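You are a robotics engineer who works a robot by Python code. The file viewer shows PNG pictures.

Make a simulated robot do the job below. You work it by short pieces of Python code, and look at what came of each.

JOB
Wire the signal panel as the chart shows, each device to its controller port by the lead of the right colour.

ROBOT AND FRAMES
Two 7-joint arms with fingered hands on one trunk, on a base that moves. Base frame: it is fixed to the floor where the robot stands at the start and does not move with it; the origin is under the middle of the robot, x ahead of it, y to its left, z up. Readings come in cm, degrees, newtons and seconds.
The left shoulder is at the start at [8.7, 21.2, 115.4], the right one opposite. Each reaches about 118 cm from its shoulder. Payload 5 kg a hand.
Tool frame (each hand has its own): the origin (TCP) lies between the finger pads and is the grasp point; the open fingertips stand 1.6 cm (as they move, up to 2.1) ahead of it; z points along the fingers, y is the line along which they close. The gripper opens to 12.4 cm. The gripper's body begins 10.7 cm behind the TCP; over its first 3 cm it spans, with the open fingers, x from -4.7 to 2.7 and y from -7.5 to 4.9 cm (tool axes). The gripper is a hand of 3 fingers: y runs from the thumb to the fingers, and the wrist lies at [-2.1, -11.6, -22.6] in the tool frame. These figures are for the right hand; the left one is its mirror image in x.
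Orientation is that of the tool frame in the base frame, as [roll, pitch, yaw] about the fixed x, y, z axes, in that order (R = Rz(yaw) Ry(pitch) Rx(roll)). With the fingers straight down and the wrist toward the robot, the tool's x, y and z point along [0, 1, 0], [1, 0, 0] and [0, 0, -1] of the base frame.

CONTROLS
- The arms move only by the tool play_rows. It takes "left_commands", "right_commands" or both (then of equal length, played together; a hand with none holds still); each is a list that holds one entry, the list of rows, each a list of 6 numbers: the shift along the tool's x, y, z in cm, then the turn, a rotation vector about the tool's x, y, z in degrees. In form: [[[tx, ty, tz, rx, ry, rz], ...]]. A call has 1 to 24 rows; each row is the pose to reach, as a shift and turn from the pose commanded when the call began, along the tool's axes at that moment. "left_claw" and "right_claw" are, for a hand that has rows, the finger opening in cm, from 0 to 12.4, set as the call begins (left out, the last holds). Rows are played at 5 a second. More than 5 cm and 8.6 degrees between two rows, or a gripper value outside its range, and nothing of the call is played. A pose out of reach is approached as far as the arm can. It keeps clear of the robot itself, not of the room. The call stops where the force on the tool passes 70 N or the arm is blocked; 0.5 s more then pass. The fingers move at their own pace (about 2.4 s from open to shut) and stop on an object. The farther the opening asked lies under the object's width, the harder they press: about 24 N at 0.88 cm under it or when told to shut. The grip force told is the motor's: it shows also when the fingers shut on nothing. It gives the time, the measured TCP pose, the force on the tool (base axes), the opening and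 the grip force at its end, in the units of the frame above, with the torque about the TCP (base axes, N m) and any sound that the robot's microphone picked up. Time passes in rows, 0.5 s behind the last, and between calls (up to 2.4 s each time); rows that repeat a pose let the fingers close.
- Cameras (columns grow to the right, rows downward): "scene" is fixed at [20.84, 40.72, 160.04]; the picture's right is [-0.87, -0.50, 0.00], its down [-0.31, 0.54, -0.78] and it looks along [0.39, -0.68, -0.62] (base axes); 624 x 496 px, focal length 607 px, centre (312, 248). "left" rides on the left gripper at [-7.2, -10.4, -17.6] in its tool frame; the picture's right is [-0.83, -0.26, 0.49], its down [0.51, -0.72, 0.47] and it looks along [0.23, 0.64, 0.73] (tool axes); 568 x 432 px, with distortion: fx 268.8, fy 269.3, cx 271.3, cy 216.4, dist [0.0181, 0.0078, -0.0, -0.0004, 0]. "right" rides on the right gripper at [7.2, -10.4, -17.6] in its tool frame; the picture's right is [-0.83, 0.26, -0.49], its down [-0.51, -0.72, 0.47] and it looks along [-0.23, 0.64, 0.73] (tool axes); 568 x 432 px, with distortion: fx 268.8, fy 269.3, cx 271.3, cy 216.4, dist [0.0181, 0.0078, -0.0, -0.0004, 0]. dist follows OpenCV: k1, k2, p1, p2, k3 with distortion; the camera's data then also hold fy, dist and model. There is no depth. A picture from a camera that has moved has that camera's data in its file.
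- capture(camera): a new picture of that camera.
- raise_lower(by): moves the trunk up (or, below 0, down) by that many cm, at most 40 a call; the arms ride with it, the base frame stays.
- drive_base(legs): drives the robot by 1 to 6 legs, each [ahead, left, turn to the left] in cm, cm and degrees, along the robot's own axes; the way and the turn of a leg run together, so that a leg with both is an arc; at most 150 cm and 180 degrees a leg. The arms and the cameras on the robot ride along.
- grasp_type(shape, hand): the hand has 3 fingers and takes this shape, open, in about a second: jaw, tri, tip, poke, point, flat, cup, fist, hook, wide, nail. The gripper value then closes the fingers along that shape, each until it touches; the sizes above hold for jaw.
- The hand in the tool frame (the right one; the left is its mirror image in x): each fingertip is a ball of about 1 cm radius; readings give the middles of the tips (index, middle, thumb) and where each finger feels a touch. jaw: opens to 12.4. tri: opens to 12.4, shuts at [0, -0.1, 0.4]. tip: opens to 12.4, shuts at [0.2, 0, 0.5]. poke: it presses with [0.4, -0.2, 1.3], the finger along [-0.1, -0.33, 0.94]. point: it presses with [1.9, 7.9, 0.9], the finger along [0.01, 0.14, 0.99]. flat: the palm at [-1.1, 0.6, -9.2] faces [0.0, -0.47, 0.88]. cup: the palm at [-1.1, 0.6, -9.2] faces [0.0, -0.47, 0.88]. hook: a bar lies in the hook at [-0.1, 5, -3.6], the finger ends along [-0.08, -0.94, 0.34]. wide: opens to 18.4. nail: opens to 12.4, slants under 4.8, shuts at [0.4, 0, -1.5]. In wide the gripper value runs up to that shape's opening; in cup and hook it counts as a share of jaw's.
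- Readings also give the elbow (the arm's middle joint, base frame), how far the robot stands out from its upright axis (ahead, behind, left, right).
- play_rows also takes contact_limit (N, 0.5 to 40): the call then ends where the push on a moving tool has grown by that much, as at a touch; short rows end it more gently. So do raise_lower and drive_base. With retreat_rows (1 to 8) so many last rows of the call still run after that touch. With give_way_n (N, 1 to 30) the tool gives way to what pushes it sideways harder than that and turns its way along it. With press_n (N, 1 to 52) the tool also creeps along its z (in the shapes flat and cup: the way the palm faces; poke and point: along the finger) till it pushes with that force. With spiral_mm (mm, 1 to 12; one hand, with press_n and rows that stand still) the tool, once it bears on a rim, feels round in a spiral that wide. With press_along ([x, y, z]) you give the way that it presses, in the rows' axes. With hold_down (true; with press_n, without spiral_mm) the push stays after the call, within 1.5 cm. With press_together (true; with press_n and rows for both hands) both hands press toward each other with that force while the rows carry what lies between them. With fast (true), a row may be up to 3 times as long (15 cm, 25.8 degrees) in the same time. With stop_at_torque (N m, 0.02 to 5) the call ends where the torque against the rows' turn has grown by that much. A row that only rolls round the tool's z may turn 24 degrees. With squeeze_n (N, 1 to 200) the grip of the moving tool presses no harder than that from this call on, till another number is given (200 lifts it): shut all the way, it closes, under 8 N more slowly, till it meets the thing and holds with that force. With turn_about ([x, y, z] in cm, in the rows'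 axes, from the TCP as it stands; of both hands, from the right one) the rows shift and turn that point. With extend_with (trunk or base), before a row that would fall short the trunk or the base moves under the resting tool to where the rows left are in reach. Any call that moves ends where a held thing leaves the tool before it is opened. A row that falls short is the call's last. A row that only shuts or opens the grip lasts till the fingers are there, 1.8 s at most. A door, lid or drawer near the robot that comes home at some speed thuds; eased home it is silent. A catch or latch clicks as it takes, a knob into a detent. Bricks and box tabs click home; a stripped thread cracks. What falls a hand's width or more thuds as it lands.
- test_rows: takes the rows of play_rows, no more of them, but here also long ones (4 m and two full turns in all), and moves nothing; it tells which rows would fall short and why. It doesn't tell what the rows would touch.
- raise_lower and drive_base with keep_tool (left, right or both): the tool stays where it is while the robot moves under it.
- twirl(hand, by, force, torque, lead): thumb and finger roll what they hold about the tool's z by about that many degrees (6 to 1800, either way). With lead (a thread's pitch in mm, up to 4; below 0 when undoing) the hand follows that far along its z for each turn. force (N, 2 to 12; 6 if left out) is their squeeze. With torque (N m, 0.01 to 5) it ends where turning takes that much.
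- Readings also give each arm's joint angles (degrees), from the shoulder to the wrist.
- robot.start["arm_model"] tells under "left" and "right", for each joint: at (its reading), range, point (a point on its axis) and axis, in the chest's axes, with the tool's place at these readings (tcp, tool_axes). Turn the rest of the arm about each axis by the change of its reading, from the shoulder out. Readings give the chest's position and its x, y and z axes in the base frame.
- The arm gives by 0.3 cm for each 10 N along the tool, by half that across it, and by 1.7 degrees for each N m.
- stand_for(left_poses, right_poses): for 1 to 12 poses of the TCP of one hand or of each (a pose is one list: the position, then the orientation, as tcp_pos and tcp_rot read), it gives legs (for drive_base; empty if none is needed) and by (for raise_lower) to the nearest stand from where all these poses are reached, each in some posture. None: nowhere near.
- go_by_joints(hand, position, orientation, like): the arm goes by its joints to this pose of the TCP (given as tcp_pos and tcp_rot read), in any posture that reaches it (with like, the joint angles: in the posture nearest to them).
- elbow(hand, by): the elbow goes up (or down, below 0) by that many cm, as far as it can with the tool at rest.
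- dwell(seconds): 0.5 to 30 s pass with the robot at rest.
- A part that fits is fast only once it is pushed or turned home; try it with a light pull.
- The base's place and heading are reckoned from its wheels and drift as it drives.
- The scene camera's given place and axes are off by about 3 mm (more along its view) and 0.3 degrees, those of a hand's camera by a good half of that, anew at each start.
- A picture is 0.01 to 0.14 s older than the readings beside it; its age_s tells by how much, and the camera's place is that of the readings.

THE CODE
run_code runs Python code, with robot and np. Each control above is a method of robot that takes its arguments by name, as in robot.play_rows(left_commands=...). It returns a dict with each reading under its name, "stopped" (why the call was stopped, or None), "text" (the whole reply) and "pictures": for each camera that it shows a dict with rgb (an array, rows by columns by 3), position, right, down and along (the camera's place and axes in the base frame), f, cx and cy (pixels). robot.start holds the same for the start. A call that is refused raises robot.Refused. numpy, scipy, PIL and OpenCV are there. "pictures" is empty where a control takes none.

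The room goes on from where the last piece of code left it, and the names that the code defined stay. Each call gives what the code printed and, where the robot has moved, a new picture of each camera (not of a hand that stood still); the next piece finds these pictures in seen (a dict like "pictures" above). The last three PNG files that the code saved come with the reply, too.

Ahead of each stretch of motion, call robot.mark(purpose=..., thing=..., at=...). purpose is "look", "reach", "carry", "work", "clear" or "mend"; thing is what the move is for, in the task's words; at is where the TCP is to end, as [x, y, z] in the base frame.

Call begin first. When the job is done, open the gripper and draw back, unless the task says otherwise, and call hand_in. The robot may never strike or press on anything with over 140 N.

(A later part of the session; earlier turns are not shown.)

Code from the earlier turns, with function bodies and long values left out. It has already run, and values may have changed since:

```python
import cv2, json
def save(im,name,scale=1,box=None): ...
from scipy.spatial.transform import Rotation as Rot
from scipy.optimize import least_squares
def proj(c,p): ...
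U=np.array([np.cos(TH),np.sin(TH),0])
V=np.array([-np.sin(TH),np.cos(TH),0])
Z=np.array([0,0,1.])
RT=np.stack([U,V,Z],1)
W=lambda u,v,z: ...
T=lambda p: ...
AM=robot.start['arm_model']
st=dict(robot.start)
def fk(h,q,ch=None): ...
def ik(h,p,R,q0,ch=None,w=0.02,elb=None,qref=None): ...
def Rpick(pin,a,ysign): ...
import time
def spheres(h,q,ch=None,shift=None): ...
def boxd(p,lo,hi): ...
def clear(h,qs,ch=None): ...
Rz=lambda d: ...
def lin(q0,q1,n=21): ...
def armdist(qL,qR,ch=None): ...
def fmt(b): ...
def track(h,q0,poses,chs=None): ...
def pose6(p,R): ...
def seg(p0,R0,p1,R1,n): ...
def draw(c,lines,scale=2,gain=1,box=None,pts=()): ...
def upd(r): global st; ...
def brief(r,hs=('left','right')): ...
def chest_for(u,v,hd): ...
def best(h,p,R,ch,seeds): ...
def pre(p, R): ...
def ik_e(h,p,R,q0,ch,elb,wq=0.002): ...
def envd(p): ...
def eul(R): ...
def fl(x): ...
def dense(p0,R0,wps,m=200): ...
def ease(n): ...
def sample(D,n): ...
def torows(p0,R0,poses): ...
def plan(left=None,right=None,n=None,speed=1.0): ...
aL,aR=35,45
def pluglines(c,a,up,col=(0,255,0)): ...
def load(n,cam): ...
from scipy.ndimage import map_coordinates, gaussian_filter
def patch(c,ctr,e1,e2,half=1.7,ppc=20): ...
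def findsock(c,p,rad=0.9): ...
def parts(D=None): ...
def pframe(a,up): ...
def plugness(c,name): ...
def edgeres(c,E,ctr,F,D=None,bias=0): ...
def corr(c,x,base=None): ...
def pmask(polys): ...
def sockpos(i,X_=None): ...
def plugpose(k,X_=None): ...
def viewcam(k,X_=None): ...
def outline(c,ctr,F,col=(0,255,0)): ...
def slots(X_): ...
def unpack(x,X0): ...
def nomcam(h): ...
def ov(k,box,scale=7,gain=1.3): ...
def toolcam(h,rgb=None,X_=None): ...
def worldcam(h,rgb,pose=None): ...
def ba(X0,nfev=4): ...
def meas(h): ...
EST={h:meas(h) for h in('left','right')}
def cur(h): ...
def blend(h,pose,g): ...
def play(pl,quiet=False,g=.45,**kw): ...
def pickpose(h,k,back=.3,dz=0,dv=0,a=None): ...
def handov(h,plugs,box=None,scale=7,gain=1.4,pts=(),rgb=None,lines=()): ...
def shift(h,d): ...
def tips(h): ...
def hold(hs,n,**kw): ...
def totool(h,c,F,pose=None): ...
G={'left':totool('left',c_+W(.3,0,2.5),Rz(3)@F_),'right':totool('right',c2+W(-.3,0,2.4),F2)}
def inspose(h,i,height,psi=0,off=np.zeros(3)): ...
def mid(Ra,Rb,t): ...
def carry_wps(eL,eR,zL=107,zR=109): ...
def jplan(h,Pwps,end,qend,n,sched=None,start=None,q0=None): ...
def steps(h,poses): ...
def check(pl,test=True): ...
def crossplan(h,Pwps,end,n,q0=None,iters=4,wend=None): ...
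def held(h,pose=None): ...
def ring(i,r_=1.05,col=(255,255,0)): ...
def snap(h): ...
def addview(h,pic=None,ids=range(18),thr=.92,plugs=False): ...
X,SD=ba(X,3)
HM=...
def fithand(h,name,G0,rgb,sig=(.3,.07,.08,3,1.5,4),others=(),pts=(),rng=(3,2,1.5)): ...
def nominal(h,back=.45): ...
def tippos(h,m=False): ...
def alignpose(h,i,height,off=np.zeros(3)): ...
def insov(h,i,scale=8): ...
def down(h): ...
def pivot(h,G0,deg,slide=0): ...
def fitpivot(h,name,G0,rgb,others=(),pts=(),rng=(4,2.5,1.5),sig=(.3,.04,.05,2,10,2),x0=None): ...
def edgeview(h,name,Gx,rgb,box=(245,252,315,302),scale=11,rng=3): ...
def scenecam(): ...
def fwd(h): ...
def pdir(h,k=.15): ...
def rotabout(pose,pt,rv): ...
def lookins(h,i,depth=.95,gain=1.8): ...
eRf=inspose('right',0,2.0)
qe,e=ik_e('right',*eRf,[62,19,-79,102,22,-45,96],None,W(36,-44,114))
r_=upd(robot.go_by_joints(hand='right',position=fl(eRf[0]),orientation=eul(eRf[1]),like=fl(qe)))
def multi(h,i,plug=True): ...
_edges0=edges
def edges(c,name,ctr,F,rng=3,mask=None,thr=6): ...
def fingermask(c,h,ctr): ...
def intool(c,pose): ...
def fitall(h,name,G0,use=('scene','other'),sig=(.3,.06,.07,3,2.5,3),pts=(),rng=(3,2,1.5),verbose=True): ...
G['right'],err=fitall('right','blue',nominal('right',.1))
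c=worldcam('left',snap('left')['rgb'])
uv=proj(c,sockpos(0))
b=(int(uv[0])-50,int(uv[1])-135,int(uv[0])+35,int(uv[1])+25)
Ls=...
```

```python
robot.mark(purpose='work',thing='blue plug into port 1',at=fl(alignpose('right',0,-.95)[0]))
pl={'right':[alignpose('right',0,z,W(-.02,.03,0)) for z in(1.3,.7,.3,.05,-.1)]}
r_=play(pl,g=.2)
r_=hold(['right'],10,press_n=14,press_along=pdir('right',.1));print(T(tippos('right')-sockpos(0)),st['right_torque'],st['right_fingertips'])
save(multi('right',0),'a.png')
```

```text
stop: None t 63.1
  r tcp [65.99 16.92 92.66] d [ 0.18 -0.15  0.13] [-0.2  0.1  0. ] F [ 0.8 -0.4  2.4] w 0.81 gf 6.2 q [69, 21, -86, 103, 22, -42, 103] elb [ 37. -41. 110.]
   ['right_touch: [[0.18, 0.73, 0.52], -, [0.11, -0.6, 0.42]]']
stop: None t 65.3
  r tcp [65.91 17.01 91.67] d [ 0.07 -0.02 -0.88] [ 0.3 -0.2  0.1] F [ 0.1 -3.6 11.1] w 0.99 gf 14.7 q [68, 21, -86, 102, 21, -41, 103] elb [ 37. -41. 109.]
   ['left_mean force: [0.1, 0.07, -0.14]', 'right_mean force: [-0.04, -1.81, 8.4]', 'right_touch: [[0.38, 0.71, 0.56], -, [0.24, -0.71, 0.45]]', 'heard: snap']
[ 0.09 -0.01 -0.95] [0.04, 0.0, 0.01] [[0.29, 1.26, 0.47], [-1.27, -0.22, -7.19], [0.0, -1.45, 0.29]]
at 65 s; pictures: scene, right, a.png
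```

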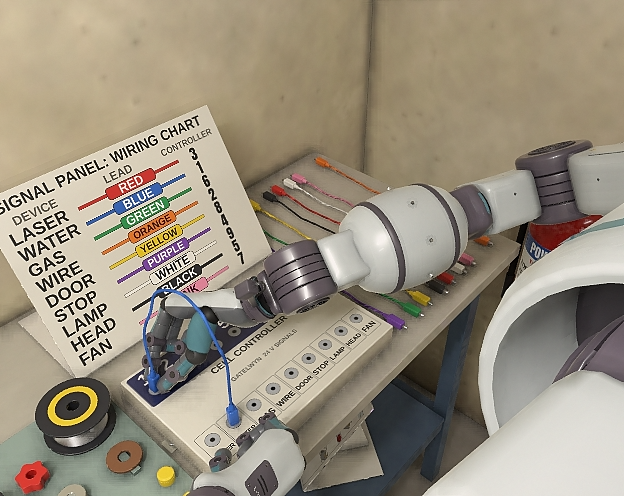

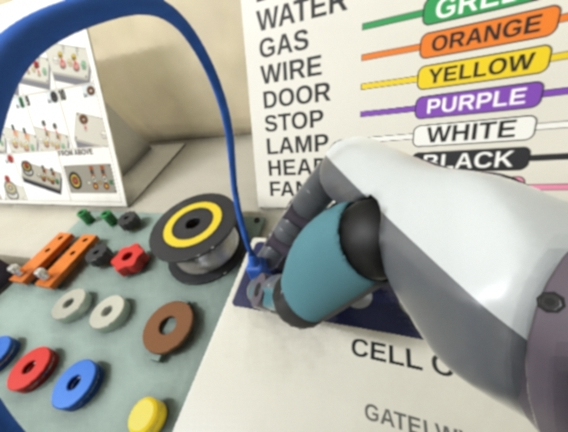

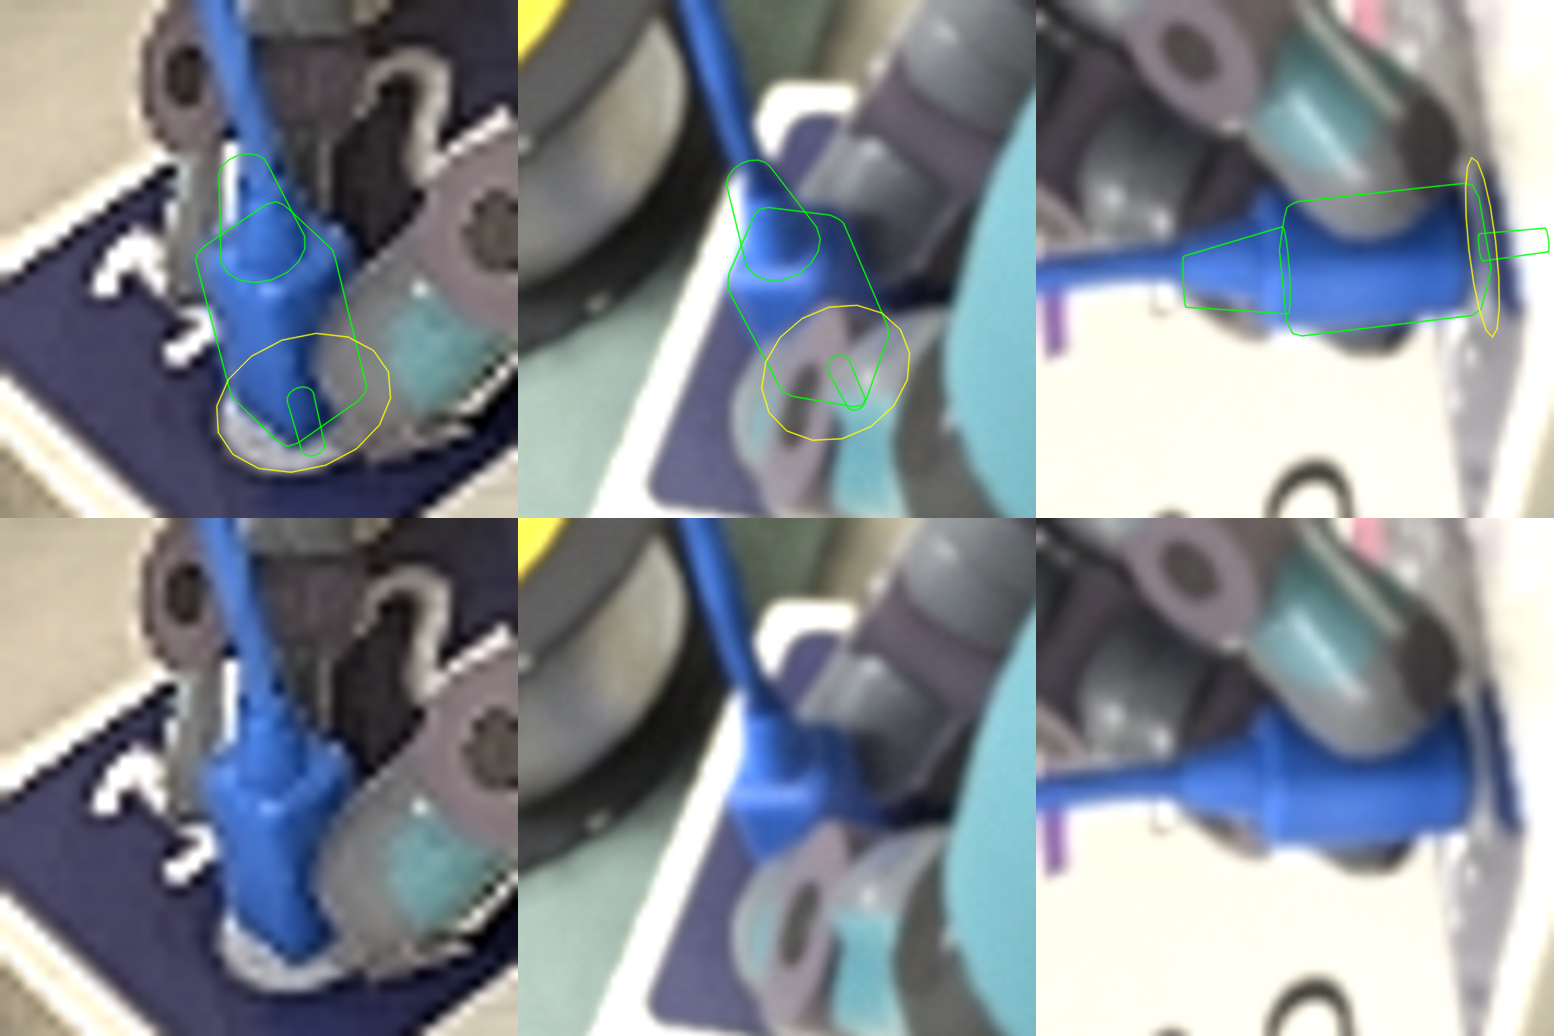

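```python
ZT=86.08;ZC={'left':87.57,'right':87.68}
ARCH=[(0,10)]
def archpts(i,j,n=15):
    a,b=sockpos(i)+Z*4.2,sockpos(j)+Z*4.2;t=np.linspace(0,1,60)[:,None]
    for H_ in np.arange(10,30,.5):
        P=(1-t)**3*a+3*(1-t)**2*t*(a+Z*H_)+3*(1-t)*t*t*(b+Z*H_)+t**3*b
        if np.linalg.norm(np.diff(P,axis=0),axis=1).sum()>37.5:break
    return np.vstack([P[::60//n],sockpos(i)+Z*2,sockpos(j)+Z*2])
def archclear(h,qs):
    A=np.vstack([archpts(*a) for a in ARCH]);o=[]
    for i,q in enumerate(qs):
        o.append(min((round(float(np.linalg.norm(A-p,axis=1).min()-r_),1),n,i) for p,r_,n in spheres(h,q)))
    return o
def pickpose(h,cF,back=.45,dz=0,dv=0):
    c,F=cF;R=Rpick(F[:,0]*[1,1,0]/np.linalg.norm(F[:2,0]),aL if h=='left' else aR,1)
    t=np.array([-.1,-.08,.43]) if h=='left' else np.array([.14,-.03,.43])
    p=c-F[:,0]*back+V*dv-R@t;p[2]=ZC[h]+dz
    return p,R
def hoverpose(h,cF,d=5.5):
    p,R=pickpose(h,cF);return p-R[:,2]*d,R
hL=hoverpose('left',plugpose(('orange','n')));hR=hoverpose('right',plugpose(('orange','f')))
EST['right']=(cur('right')[0]+Z*0,cur('right')[1])
def return_wps(hL,hR):
    (pL_,RL_),(pR_,RR_)=cur('left'),cur('right');a,b=T(pL_),T(pR_);ea,eb=T(hL[0]),T(hR[0])
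    wl=[] if a[0]<49 else [(pL_+W(-5,0,1.2),RL_)]
    lv=lambda t:a[1]+(ea[1]-a[1])*t;rv=lambda t:b[1]-6+(eb[1]-b[1]+6)*t
    wl+=[(W(44,lv(.35),96.5),mid(RL_,hL[1],.25)),(W(46,lv(.8),99),mid(RL_,hL[1],.8)),hL]
    wr=[(pR_-RR_[:,2]*7,RR_),(W(70,rv(.35),103),mid(RR_,hR[1],.3)),(W(70+(eb[0]-70)*.5,rv(.85),101),mid(RR_,hR[1],.8)),hR]
    return wl,wr
wl,wr=return_wps(hL,hR)
pl=plan(left=wl,right=wr,n=24);Q=check(pl)
for h in Q:
    print(h,min(archclear(h,Q[h])[3:]))
    for q in Q[h][2::3]:print('  ',q.round(0),T(fk(h,q)[2][3]).round(0))
```

```text
left 24 (np.float64(3.1), np.float64(5.5)) err 0.85 margin [71, 12, 71, 0, 67, 45, 96] q [73, -11, -69, 48, 97, -70, -26] {'table': (4.6, 'hand', 23), 'panel': (2.5, 'hand', 0), 'ext': (5.7, 'hand', 23)}
right 24 (np.float64(3.6), np.float64(6.4)) err 2.49 margin [42, 45, 0, 33, 96, 73, 69] q [103, 36, -137, 51, 19, 41, 16] {'table': (4.1, 'hand', 23), 'panel': (1.6, 'hand', 0), 'jig': (4.7, 'hand', 0)}
arms (8.9, 'hand', 'cam', 18)
   ['left hand would fall short: row 6 (row 6: joint 4 at its end (1 is at the shoulder); short by 1.1 cm and 1.0 degrees; another posture of the arm reaches the last pose; with extend_with the robot looks for a place from which the rows are in reach)']
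left (-0.7, 'fore', 18)
   [ 33.  83. -65. 142.  -5. -12.   5.] [ 21.  66. 127.]
   [ 49.  69. -75. 144.  21. -32. -10.] [ 29.  61. 120.]
   [ 58.  53. -76. 141.  34. -48.  -7.] [ 38.  52. 114.]
   [ 65.  38. -75. 131.  51. -57.  -2.] [ 45.  41. 112.]
   [ 70.  24. -74. 116.  66. -61.  -0.] [ 49.  30. 111.]
   [ 71.  12. -73.  97.  81. -64.  -3.] [ 50.  20. 111.]
   [ 72.  -0. -71.  72.  91. -66. -13.] [ 49.  10. 111.]
   [ 73. -11. -69.  48.  97. -70. -26.] [ 47.   1. 113.]
right (8.8, 'hand', 3)
   [ 73.  28. -85. 108.  28. -41. 100.] [ 36. -47. 114.]
   [ 85.  38. -93. 111.  38. -33.  84.] [ 35. -54. 123.]
   [  99.   45. -105.  109.   51.  -21.   61.] [ 32. -58. 132.]
   [ 120.   44. -133.  104.   68.   -1.   35.] [ 32. -58. 144.]
   [ 128.   41. -147.   97.   46.   15.   41.] [ 31. -56. 149.]
   [ 124.   44. -147.   86.   26.   23.   39.] [ 30. -58. 146.]
   [ 114.   42. -142.   69.   20.   33.   25.] [ 33. -57. 140.]
   [ 103.   36. -137.   51.   19.   41.   16.] [ 37. -54. 133.]
at 65 s; pictures: scene
```

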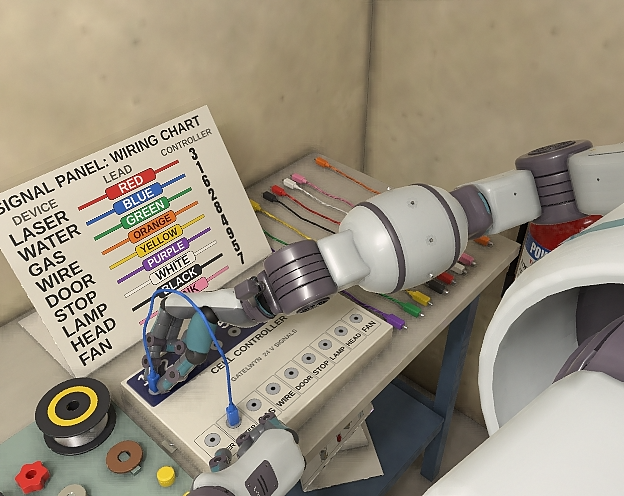

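```python
_A={h:(np.array(AM[h]['point'],float),np.array(AM[h]['axis'],float)/np.linalg.norm(AM[h]['axis'],axis=1)[:,None],np.array(AM[h]['at']),np.array(AM[h]['tcp']),np.array(AM[h]['tool_axes']).T) for h in('left','right')}
_K={h:np.array([[[0,-a[2],a[1]],[a[2],0,-a[0]],[-a[1],a[0],0]] for a in _A[h][1]]) for h in _A}
CH=[(np.array([3.42,-0.56,135.9]),Rz(-21.9)@Rot.from_euler('y',12.85,degrees=True).as_matrix())]
def chest(s_=None): return CH[0]
def fkb(h,Qb,ch=None):
    Pt,Ax,at,tcp,ta=_A[h];cp,cR=ch or CH[0];N=len(Qb);th=np.radians(Qb-at)
    R=np.repeat(cR[None],N,0);t=np.repeat(cp[None],N,0);pts=np.zeros((N,7,3));axs=np.zeros((N,7,3))
    for i in range(7):
        pts[:,i]=R@Pt[i]+t;axs[:,i]=R@Ax[i];K=_K[h][i]
        R=R@(np.eye(3)+np.sin(th[:,i])[:,None,None]*K+(1-np.cos(th[:,i]))[:,None,None]*(K@K));t=pts[:,i]-R@Pt[i]
    return R@tcp+t,R@ta,pts,axs
def fk(h,q,ch=None): return tuple(a[0] for a in fkb(h,np.array([q],float),ch))
def trackb(h,q0,P,R):
    lo,hi=np.array(AM[h]['range']).T;N,n=P.shape[:2];q=np.repeat(np.array([q0],float),N,0);Qs=[];Es=[]
    for i in range(n):
        for it in range(4):
            pp,RR,pts,ax=fkb(h,q);D=R[:,i]@RR.transpose(0,2,1)
            e=np.c_[(P[:,i]-pp)/30,.5*np.stack([D[:,2,1]-D[:,1,2],D[:,0,2]-D[:,2,0],D[:,1,0]-D[:,0,1]],1)]
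            J=np.concatenate([np.cross(ax,pp[:,None]-pts)/30,ax],2)
            q=np.clip(q+np.degrees((J@np.linalg.solve(J.transpose(0,2,1)@J+1e-3*np.eye(6),e[...,None]))[...,0]),lo,hi)
        Qs.append(q);Es.append(np.linalg.norm(e,axis=1)*30)
    return np.stack(Qs,1),np.stack(Es,1)
_HS=np.array([(-2.1,-7,-16.5),(-1,-3,-12),(-1,1.5,-9),(0,-4,-6),(0,3.5,-4),(0,0,0),(7.2,-10.4,-17.6)]);_RS=np.r_[[7.5]*5,8.3,8,7,7.5,7.5,6,5.5,4.5,4,3,2,2,1.2,2.5]
def sphb(h,Qf):
    p,R,pts,_=fkb(h,Qf);t=np.linspace(0,1,6)[None,:,None]
    return np.concatenate([pts[:,1:2]+t*(pts[:,3:4]-pts[:,1:2]),pts[:,3:4]+t*(pts[:,5:6]-pts[:,3:4]),p[:,None]+(_HS*[1 if h=='right' else -1,1,1])@R.transpose(0,2,1)],1)
def boxb(p,lo,hi):
    d=np.maximum(np.array(lo)-p,p-np.array(hi));return np.linalg.norm(np.maximum(d,0),axis=-1)+np.minimum(d.max(-1),0)
def envb(Pw):
    t=Pw@RT;q=t-[78.5,0,86.3];qq=np.stack([q[...,0]*.5+q[...,2]*.866,q[...,1],q[...,0]*.866-q[...,2]*.5],-1)
    hard=np.min([99-t[...,0],t[...,1]+74,boxb(qq,(0,-18,0),(30.5,24,1)),boxb(t,(31,-73,48),(51,-55,91)),boxb(t,(27,-68,90),(48,-61,104))],0)
    soft=np.min([boxb(t,(44,-52.5,82),(99,80,86.1)),boxb(t,(46.5,-15,86),(70.4,21,90)),boxb(t,(48,24,86),(82,55,91))],0)
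    return hard,soft
def optpath(h,base,elb_end,other=None,amp=(4,4,4,15,15,15),iters=7,N=48,bend=25,seed=0,archw=1,tether=None):
    "bend a base path (list of poses) by smooth bumps so that the arm keeps clear; ends stay"
    n=len(base);P0_=np.array([b[0] for b in base]);R0_=np.array([b[1] for b in base]);t=ease(n)
    Bf=np.stack([np.sin(np.pi*t)**2,np.sin(2*np.pi*t)*np.sin(np.pi*t)],1);amp=np.tile(np.array(amp,float),(2,1))*[[1],[.6]]
    lo,hi=np.array(AM[h]['range']).T;rg=np.random.default_rng(seed);mu=np.zeros((2,6));sd=np.ones((2,6))
    A=np.vstack([archpts(*a) for a in ARCH]);q0,_=ik(h,*cur(h),np.array(st[h+'_joint angles'],float));bestc=1e18
    So=None if other is None else sphb('left' if h=='right' else 'right',np.array(other))
    for it in range(iters):
        Xs=mu+sd*rg.standard_normal((N,2,6));Xs[0]=mu
        D=np.einsum('tk,nkd->ntd',Bf,Xs*amp);P=P0_+D[...,:3]@RT.T
        R=Rot.from_rotvec(np.radians(D[...,3:].reshape(-1,3))@RT.T).as_matrix().reshape(N,n,3,3)@R0_
        Qb,E=trackb(h,q0,P,R);Sp=sphb(h,Qb.reshape(-1,7)).reshape(N,n,-1,3);hard,soft=envb(Sp)
        m=np.minimum(Qb-lo,hi-Qb);pos=lambda x:np.maximum(x,0)
        c=(pos(np.array([15,10,15,4,15,12,15])-m)**2).sum((1,2))*.3+(E**2).sum(1)*20+(pos(bend-np.abs(Qb[...,5]))**2).sum(1)*.02
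        c+=(pos(5-(hard-_RS))**2).sum((1,2))+(pos(np.r_[[6]*12,[3.5]*7]-(soft-_RS))**2).sum((1,2))
        da=np.linalg.norm(Sp[:,:,6:,None]-A,axis=-1).min(-1)-_RS[6:];c+=archw*(pos(2-da)**2).sum((1,2))
        if So is not None:
            dd=np.linalg.norm(Sp[:,:,6:,None]-So[None,:,None,6:],axis=-1)-_RS[6:,None]-_RS[6:];c+=(pos(5-dd.min((2,3)))**2).sum(1)*2
        if tether is not None:c+=(pos(np.linalg.norm(P-tether[0],axis=-1)-tether[1])**2).sum(1)*20
        c+=(Sp[:,-1,5,2]-elb_end)**2*.3+(Xs**2).sum((1,2))*1.5+(np.diff(Qb,axis=1)**2).sum((1,2))*.003
        o=np.argsort(c)
        if c[o[0]]<bestc:bestc=c[o[0]];out=(P[o[0]],R[o[0]],Qb[o[0]],Xs[o[0]]*amp,da[o[0]].min(),(hard-_RS)[o[0]].min())
        el=Xs[o[:N//5]];mu=el.mean(0);sd=.6*el.std(0)+.35*sd
    P,R,Qb,xb,da,hd=out
    print(h,'cost %.0f'%bestc,'arch %.1f'%da,'hard %.1f'%hd,'elbow z',fkb(h,Qb)[2][::4,3,2].round(0).tolist(),'q6',Qb[::4,5].round(0).tolist(),'bump',xb[0].round(0))
    return [(P[i],Rot.from_matrix(R[i]).as_matrix()) for i in range(n-1)]+[base[-1]],Qb
t=time.time();base=plan(left=wl,right=wr,n=24)
pL_,QL=optpath('left',base['left'],122);pR_,QR=optpath('right',base['right'],118,other=QL);print(time.time()-t)
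pl={'left':pL_,'right':pR_};Q=check(pl)
```

```text
left cost 53 arch 4.6 hard 5.7 elbow z [132.0, 122.0, 119.0, 128.0, 127.0, 123.0] q6 [-9.0, -17.0, -23.0, -26.0, -43.0, -50.0] bump [  3.  -1.  -0.  -9.   3. -11.]
right cost 22 arch 0.9 hard 4.2 elbow z [110.0, 122.0, 135.0, 133.0, 129.0, 123.0] q6 [-41.0, -40.0, -32.0, -37.0, -42.0, -43.0] bump [ 2.  1. -0. -7. 14.  3.]
2.5994808673858643
left 24 (np.float64(3.5), np.float64(7.0)) err 0.0 margin [71, 13, 43, 3, 37, 56, 96] q [84, -10, -94, 48, 127, -59, -31] {'table': (4.6, 'hand', 23), 'panel': (2.5, 'hand', 0), 'ext': (5.7, 'hand', 23)}
right 24 (np.float64(3.7), np.float64(7.3)) err 0.0 margin [66, 45, 40, 33, 36, 67, 39] q [76, 42, -71, 51, 128, -48, -133] {'side': (5.4, 'up', 18), 'table': (4.1, 'hand', 23), 'panel': (1.6, 'hand', 0), 'ext': (5.0, 'fore', 23), 'jig': (4.7, 'hand', 0)}
arms (7.7, 'hand', 'fore', 23)
   ['every row is in reach']
at 65 s; pictures: scene
```

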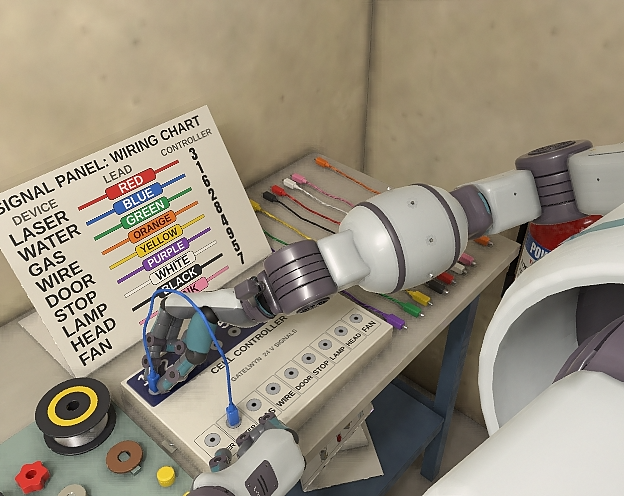

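```python
def release(hs,w=2.3,lift=.4):
    e={h:cur(h) for h in hs}
    r=play({h:[shift(h,Z*lift)]*2 for h in hs},quiet=True,g=0,**{h+'_claw':w for h in hs})
    for h in hs:blend(h,e[h],.7)
    print('released',[(st[h+'_gripper_width'],T(st[h+'_wrist_force']).round(1)) for h in hs],[l for l in r['text'].split('\n') if 'heard' in l or 'touch' in l])
robot.mark(purpose='clear',thing='blue plug in port 1',at=fl(cur('right')[0]))
release(['right'])
robot.mark(purpose='reach',thing='orange lead',at=fl(pickpose('left',plugpose(('orange','n')))[0]))
r_=play(pl,left_claw=2.2)
def tablefit(h,name,end,cF=None,rng=(5,3,2),grid=True):
    "place and heading of a lying plug from the hand camera"
    c=worldcam(h,snap(h)['rgb']);c0,F0=cF or plugpose((name,end));c0=c0.copy();c0[2]=X['pz'][0]
    p,R=cur(h);m=fingermask(c,h,c0)|HM[h]&(np.arange(568)[None,:]<258 if h=='left' else np.arange(568)[None,:]>282)
    x=np.zeros(3);P=lambda x:(c0+U*x[0]+V*x[1],Rz(x[2])@F0)
    for r_ in rng:
        E=edges(c,name,*P(x),rng=r_,mask=m,thr=4)
        def res(x):
            a=edgeres(c,E,*P(x))/.8;return np.r_[np.sign(a)*np.sqrt(2*np.log1p(a*a/2)),x/[.6,.6,6]]
        f=least_squares(res,x,x_scale=[.1,.1,2]);x=f.x
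    print(h,name,'moved',x,'n',len(E),'rms',np.sqrt(np.mean(f.fun**2)).round(2),'at',T(P(x)[0]))
    uv=proj(c,P(x)[0]);b=(int(uv[0])-45,int(uv[1])-40,int(uv[0])+45,int(uv[1])+40)
    return P(x),draw(c,outline(c,*P(x)),6,1.4,b)
nP,i1=tablefit('left','orange','n',(plugpose(('orange','n'))[0]-V*.5,plugpose(('orange','n'))[1]));fP,i2=tablefit('right','orange','f');save(np.hstack([i1,i2]),'a.png')
```

```text
released [(1.36, array([-0.2, -0.6, -1.2]))] ['right_touch: [-, -, [-0.01, -0.99, 0.6]]']
stop: None t 72.1
  l tcp [ 54.04 -47.9   91.76] d [-0.   -0.03 -0.32] [ 0.3 -0.   0. ] F [ 0.5  0.1 -0.3] w 2.16 gf 0.1 q [82, -10, -91, 46, 122, -60, -30] elb [ 50.   2. 119.]
  r tcp [ 88.46 -49.48  91.73] d [-0.08 -0.05  0.16] [ 0.1 -0.   0. ] F [0.1 0.4 0.8] w 2.36 gf 0.1 q [74, 41, -68, 50, 126, -49, -132] elb [ 30. -55. 118.]
left orange moved [ 0.01 -0.33  3.53] n 48 rms 0.25 at [ 50.13 -48.52  86.75]
right orange moved [ 0.05 -0.17 -0.66] n 48 rms 0.51 at [ 93.12 -49.79  86.75]
at 72 s; pictures: scene, right, left, a.png
```

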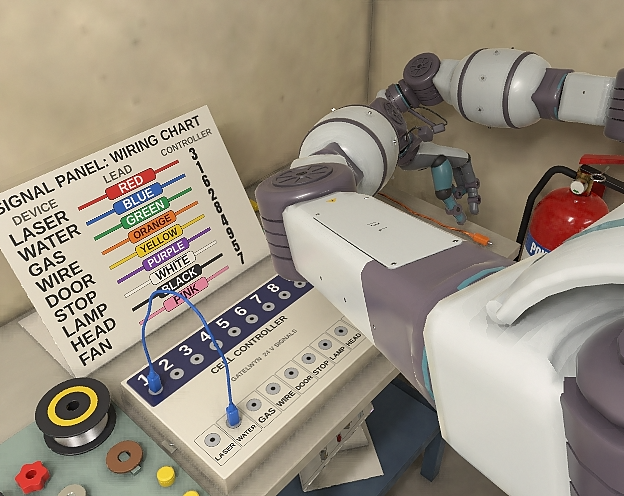

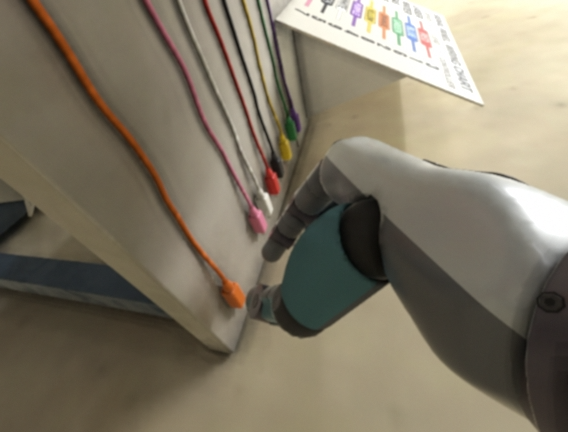

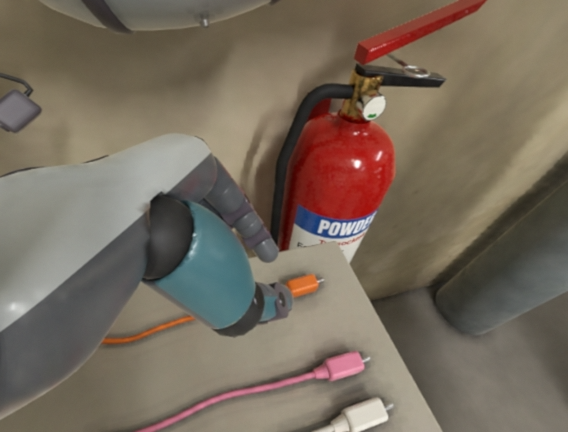

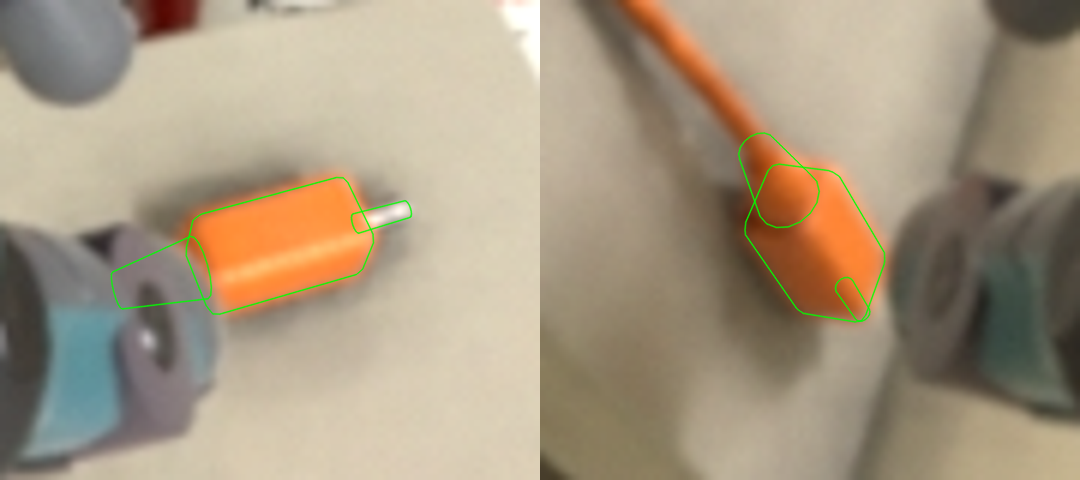

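```python
def descend(tg,claws=None):
    w={}
    for h,(cF,dv) in tg.items():
        e=pickpose(h,cF,back=.4 if h=='left' else .55,dv=dv,dz=-.03);w[h]=[(e[0]+Z*1.5-fwd(h)*.5,e[1]),e]
    pl=plan(**w,n=7)
    return play(pl,g=.3,**(claws or {}))
def pinch(hs):
    pa=[.64,0,.77] if len(hs)==2 else down(hs[0])
    r=hold(hs,4,squeeze_n=14,press_n=3.5,press_along=pa,**{h+'_claw':0 for h in hs})
    print([st[h+'_fingertips'][::2] for h in hs]);return r
r_=descend({'left':(nP,0),'right':(fP,0)})
```

```text
stop: None t 74.0
  l tcp [ 50.87 -48.39  87.69] d [0.01 0.18 0.15] [ 0.2 -0.1 -0.1] F [ 1.4 -0.1  6.3] w 2.16 gf 0.0 q [80, -8, -93, 52, 120, -53, -26] elb [ 49.   3. 117.]
  r tcp [ 92.18 -49.75  87.54] d [-0.19 -0.03 -0.11] [-0.3  0.2 -0.1] F [ 0.2  1.  -0.1] w 2.36 gf 0.0 q [76, 31, -66, 32, 128, -53, -141] elb [ 36. -49. 117.]
   ['left_touch: [-, -, [0.67, -2.39, 1.53]]']
at 74 s; pictures: scene, right, left
```

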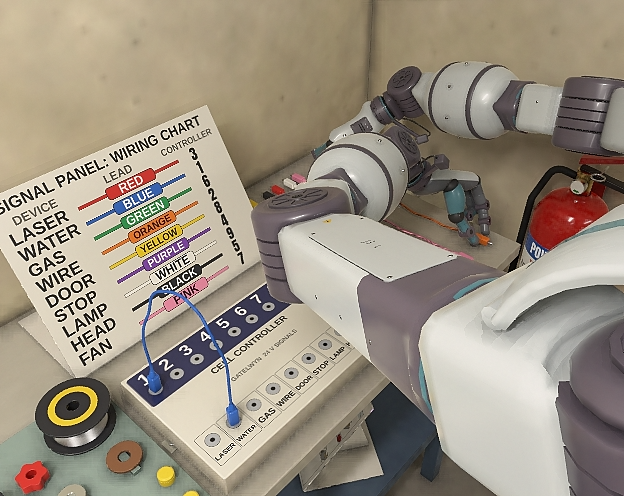

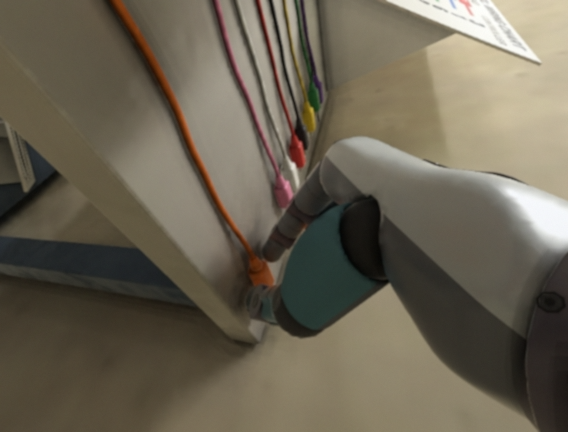

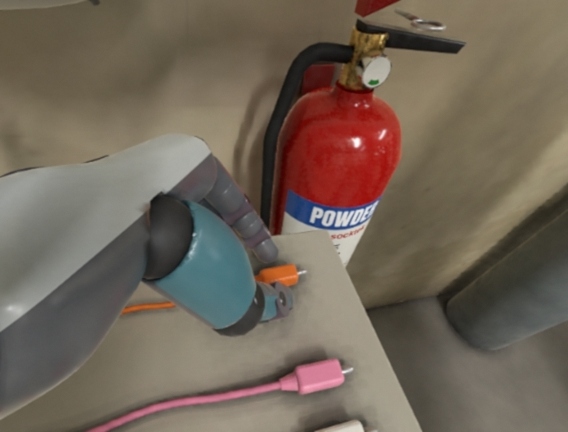

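```python
def settle(hs):
    pa=[.64,0,.77] if len(hs)==2 else down(hs[0]);return hold(hs,3,press_n=3.5,press_along=pa)
r_=settle(['left','right']);r_=pinch(['left','right'])
for h in('left','right'):G[h]=fithand(h,'orange',nominal(h,.3),snap(h)['rgb'],sig=(.4,.07,.05,2,.7,4))
save(np.hstack([handov('left',[held('left')],box=(235,240,315,310)),handov('right',[held('right')],box=(225,240,305,310))]),'a.png')
def carry_plan(ci,di,psiL=0,psiR=0,hL=1.3,hR=1.5,n=24,zL=102,zR=106):
    eL=inspose('left',di,hL,psiL);eR=inspose('right',ci,hR,psiR)
    (pl_,Rl),(pr_,Rr_)=cur('left'),cur('right');a,b=T(pl_),T(pr_);ea,eb=T(eL[0]),T(eR[0])
    lv=lambda t:a[1]+(ea[1]-a[1])*t;rv=lambda t:b[1]+(eb[1]-b[1])*t
    ul=lambda t:a[0]+(49-a[0])*t
    L=[(pl_+W(.5,0,3),Rl),(W(ul(.6),lv(.15),zL-4),mid(Rl,eL[1],.15)),(W(48,lv(.6),zL),mid(Rl,eL[1],.6)),(W(ea[0]-2,lv(.96),ea[2]+2.5),mid(Rl,eL[1],.96)),eL]
    R_=[(pr_+W(-1,0,3),Rr_),(W(b[0]+(70-b[0])*.45,rv(.1),zR-6),mid(Rr_,eR[1],.15)),(W(70,rv(.55),zR),mid(Rr_,eR[1],.6)),(W(eb[0]+.5,rv(.95),eb[2]+4),mid(Rr_,eR[1],.96)),eR]
    base=plan(left=L,right=R_,n=n)
    pL_,QL=optpath('left',base['left'],120,bend=15)
    PLp=np.array([p for p,R in pL_]);lim=np.maximum(np.linalg.norm(pl_-pr_)-.2-9*np.minimum(1,ease(n)*3),33)
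    pR_,QR=optpath('right',base['right'],113,other=QL,tether=(PLp,lim))
    pl={'left':pL_,'right':pR_};print('gap',[round(np.linalg.norm(a[0]-b[0])) for a,b in zip(pL_,pR_)]);check(pl);return pl
pl=carry_plan(1,12)
```

```text
stop: None t 74.8
  l tcp [ 50.69 -48.56  87.63] d [-0.17 -0.04  0.05] [ 0.1 -0.1 -0.2] F [-0.1  0.6  4.4] w 2.18 gf 0.1 q [80, -8, -93, 52, 120, -53, -26] elb [ 49.   3. 116.]
  r tcp [ 92.17 -49.9   87.61] d [-0.15 -0.17 -0.01] [ 0.   0.1 -0.2] F [-0.9  0.   3.9] w 2.39 gf 0.1 q [76, 31, -66, 31, 128, -54, -142] elb [ 36. -49. 117.]
   ['left_mean force: [1.26, 0.3, 4.8]', 'left_touch: [-, -, [0.7, -2.42, 1.49]]', 'right_mean force: [-0.48, 0.3, 3.17]', 'right_touch: [[0.63, 2.39, 1.6], -, -]']
stop: None t 76.9
  l tcp [ 50.64 -48.54  87.63] d [-0.04  0.01  0.  ] [ 0. -0.  0.] F [1.  0.5 5. ] w 0.69 gf 14.5 q [80, -8, -93, 52, 120, -53, -26] elb [ 49.   3. 116.]
  r tcp [ 92.34 -49.65  87.59] d [ 0.17  0.25 -0.02] [-0.  -0.1  0. ] F [-0.2 -0.5  4.1] w 0.52 gf 13.7 q [76, 31, -66, 32, 128, -54, -142] elb [ 36. -49. 117.]
   ['left_mean force: [-0.07, 0.13, 3.46]', 'left_touch: [[-0.16, 0.67, 0.46], -, [0.2, -0.98, 0.73]]', 'right_mean force: [0.39, 0.7, 3.26]', 'right_touch: [[0.34, 0.87, 0.83], -, [0.03, -0.69, 0.42]]']
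[[[-0.27, 1.32, 0.57], [-0.05, -1.57, 0.48]], [[0.3, 1.29, 0.58], [0.04, -1.5, 0.44]]]
left fit [ 0.04 -0.08 -0.01  0.09 -0.15 -0.9 ] n [39] rms 0.64
right fit [0.27 0.07 0.05 0.59 0.2  1.57] n [35] rms 0.66
left cost 54 arch 4.4 hard 1.9 elbow z [117.0, 125.0, 131.0, 130.0, 123.0, 121.0] q6 [-53.0, -43.0, -29.0, -20.0, -29.0, -46.0] bump [  5.   0.  -4. -13.  -1. -13.]
right cost 18 arch 3.5 hard 4.5 elbow z [118.0, 124.0, 130.0, 134.0, 133.0, 120.0] q6 [-52.0, -46.0, -42.0, -36.0, -33.0, -41.0] bump [ 2.  0.  0. -3. 13. -1.]
gap [41, 40, 38, 37, 36, 34, 33, 31, 29, 27, 25, 23, 21, 20, 19, 18, 17, 17, 17, 17, 17, 17, 16, 15]
left 24 (np.float64(3.2), np.float64(5.5)) err 0.43 margin [71, 15, 38, 0, 44, 62, 148] q [58, 69, -91, 141, -19, -44, 14] {'table': (1.3, 'hand', 0), 'panel': (3.2, 'hand', 23), 'ext': (1.9, 'hand', 0)}
right 24 (np.float64(3.9), np.float64(8.0)) err 0.0 margin [66, 48, 44, 33, 37, 63, 34] q [72, 25, -86, 106, 27, -42, 102] {'back': (5.9, 'hand', 0), 'side': (5.7, 'up', 7), 'table': (1.5, 'hand', 0), 'panel': (3.4, 'hand', 23), 'ext': (5.3, 'fore', 0)}
arms (6.8, 'hand', 'hand', 23)
   ['every row is in reach']
at 77 s; pictures: scene, right, left, a.png
```

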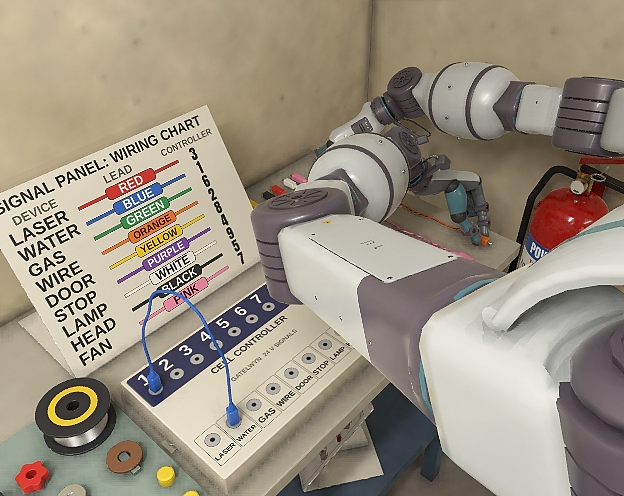

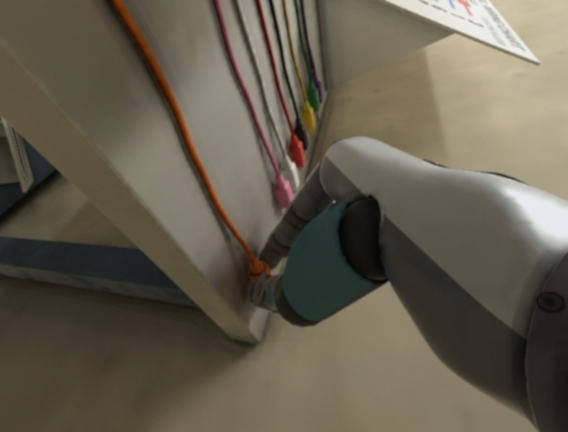

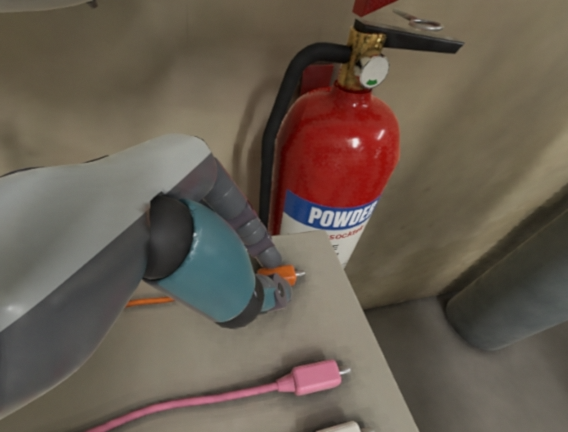

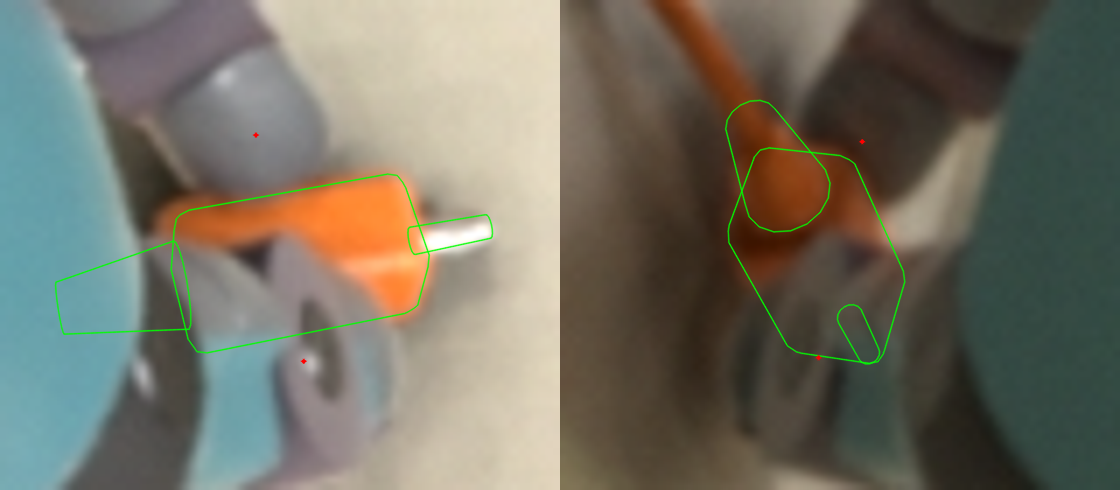

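```python
pl=carry_plan(1,12,psiL=-8,psiR=22,zL=100.5)
```

```text
left cost 38 arch 4.1 hard 1.9 elbow z [117.0, 124.0, 128.0, 128.0, 124.0, 122.0] q6 [-53.0, -44.0, -34.0, -24.0, -28.0, -36.0] bump [  0.   0.  -2. -11.   3. -17.]
right cost 18 arch 3.5 hard 4.5 elbow z [118.0, 125.0, 131.0, 131.0, 125.0, 119.0] q6 [-52.0, -44.0, -41.0, -36.0, -34.0, -34.0] bump [  1.   1.  -2. -14.  -8.   1.]
gap [41, 40, 38, 37, 35, 34, 32, 31, 30, 28, 27, 26, 24, 23, 22, 22, 21, 20, 19, 19, 18, 17, 16, 15]
left 24 (np.float64(3.1), np.float64(5.6)) err 0.0 margin [75, 15, 42, 1, 44, 62, 148] q [56, 72, -87, 140, -15, -32, 8] {'table': (1.2, 'hand', 0), 'panel': (3.2, 'hand', 23), 'ext': (1.9, 'hand', 0)}
right 24 (np.float64(3.8), np.float64(7.2)) err 0.0 margin [73, 47, 52, 34, 37, 63, 34] q [75, 24, -85, 95, 71, -31, 52] {'back': (5.9, 'hand', 0), 'side': (5.4, 'fore', 7), 'table': (1.5, 'hand', 0), 'panel': (3.4, 'hand', 23), 'ext': (5.3, 'fore', 0)}
arms (6.9, 'hand', 'fore', 0)
   ['every row is in reach']
at 77 s; pictures: scene
```

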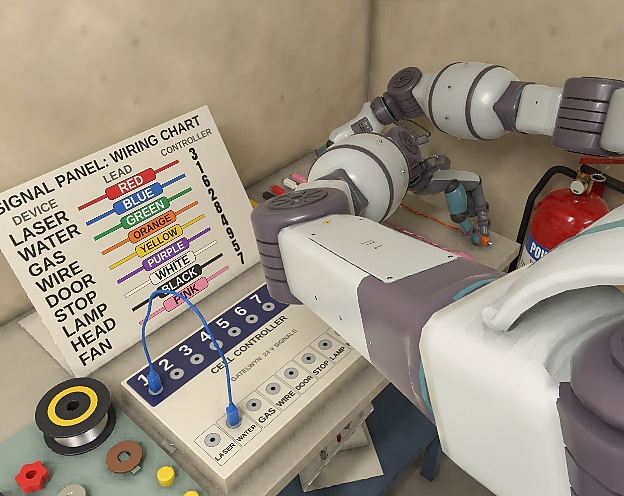

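```python
robot.mark(purpose='carry',thing='orange lead',at=fl(pl['left'][-1][0]))
r_=play(pl,g=.5)
def reg(h,ids):
    "error of the hand's place from sockets seen by its camera (lateral part only)"
    c=worldcam(h,snap(h)['rgb']);ob=[]
    for i in ids:
        x=findsock(c,sockpos(i),1.0)
        if x is not None and x[1]>.9:ob.append((i,x[0]))
    if not ob:print('no sockets');return np.zeros(3)
    f=least_squares(lambda d:np.concatenate([(proj(c,sockpos(i)-d)-uv)/.5 for i,uv in ob]+[d/.1]),np.zeros(3))
    print(h,'sockets',[i for i,_ in ob],'hand err',T(f.x));return f.x
def freeids(excl=()):
    used={i for a in ARCH for i in a};return [i for i in range(18) if i not in used and i not in excl]
def survey(name,ci,di):
    eL=reg('left',[i for i in freeids() if i>=9 and abs(i-di)<=2]);EST['left']=(cur('left')[0]+eL,cur('left')[1])
    G['left'],e=fitall('left',name,G['left'],use=('scene',),sig=(.15,.05,.05,2,2,1.5));EST['left']=(cur('left')[0]+e*.5,cur('left')[1])
    G['right'],e=fitall('right',name,G['right'],sig=(.3,.05,.05,3,2,2.5));EST['right']=(cur('right')[0]+e,cur('right')[1])
    for h,i in(('left',di),('right',ci)):print(h,'tip',T(tippos(h)-sockpos(i)),'axis',T(held(h)[1][:,0]))
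    a=multi('left',di)[:518];b=multi('right',ci)[:518];w=max(a.shape[1],b.shape[1])
    save(np.vstack([np.pad(x,((0,0),(0,w-x.shape[1]),(0,0))) for x in(a,b)]),'a.png',.85)
survey('orange',1,12)
```

```text
stop: None t 82.2
  l tcp [52.47  6.78 93.94] d [ 0.14  0.04 -0.43] [-0.1 -0.1  0.1] F [-1.1 -0.6  0.2] w 0.74 gf 6.9 q [53, 72, -84, 139, -15, -32, 7] elb [ 28.  62. 121.]
  r tcp [65.82 13.28 94.27] d [-0.3  -0.12 -0.35] [0.1 0.1 0.4] F [ 0.5  0.2 -0.2] w 0.6 gf 6.0 q [73, 24, -83, 96, 71, -33, 50] elb [ 38. -44. 113.]
   ['left_touch: [[-0.22, 0.6, 0.57], -, [-0.07, -0.85, 0.32]]', 'right_touch: [[0.2, 0.72, 0.46], -, [0.21, -0.71, 0.32]]']
left sockets [11, 13] hand err [ 0.04  0.14 -0.22]
left fit [-0.03 -0.02 -0.01  0.36  0.13 -0.39] sd [1.9 1.5 1. ] hand err [ 0.01 -0.02  0.02] n [39, 10] rms 0.43
right fit [-0.03 -0.   -0.07 -1.75 -2.65 -2.72] sd [2.3 0.8 0.8] hand err [-0.27 -0.02 -0.26] n [37, 23, 18] rms 0.83
left tip [0.13 0.18 0.9 ] axis [ 0.    0.01 -1.  ]
right tip [-0.55 -0.2   1.07] axis [-0.03 -0.06 -1.  ]
at 82 s; pictures: scene, right, left, a.png
```

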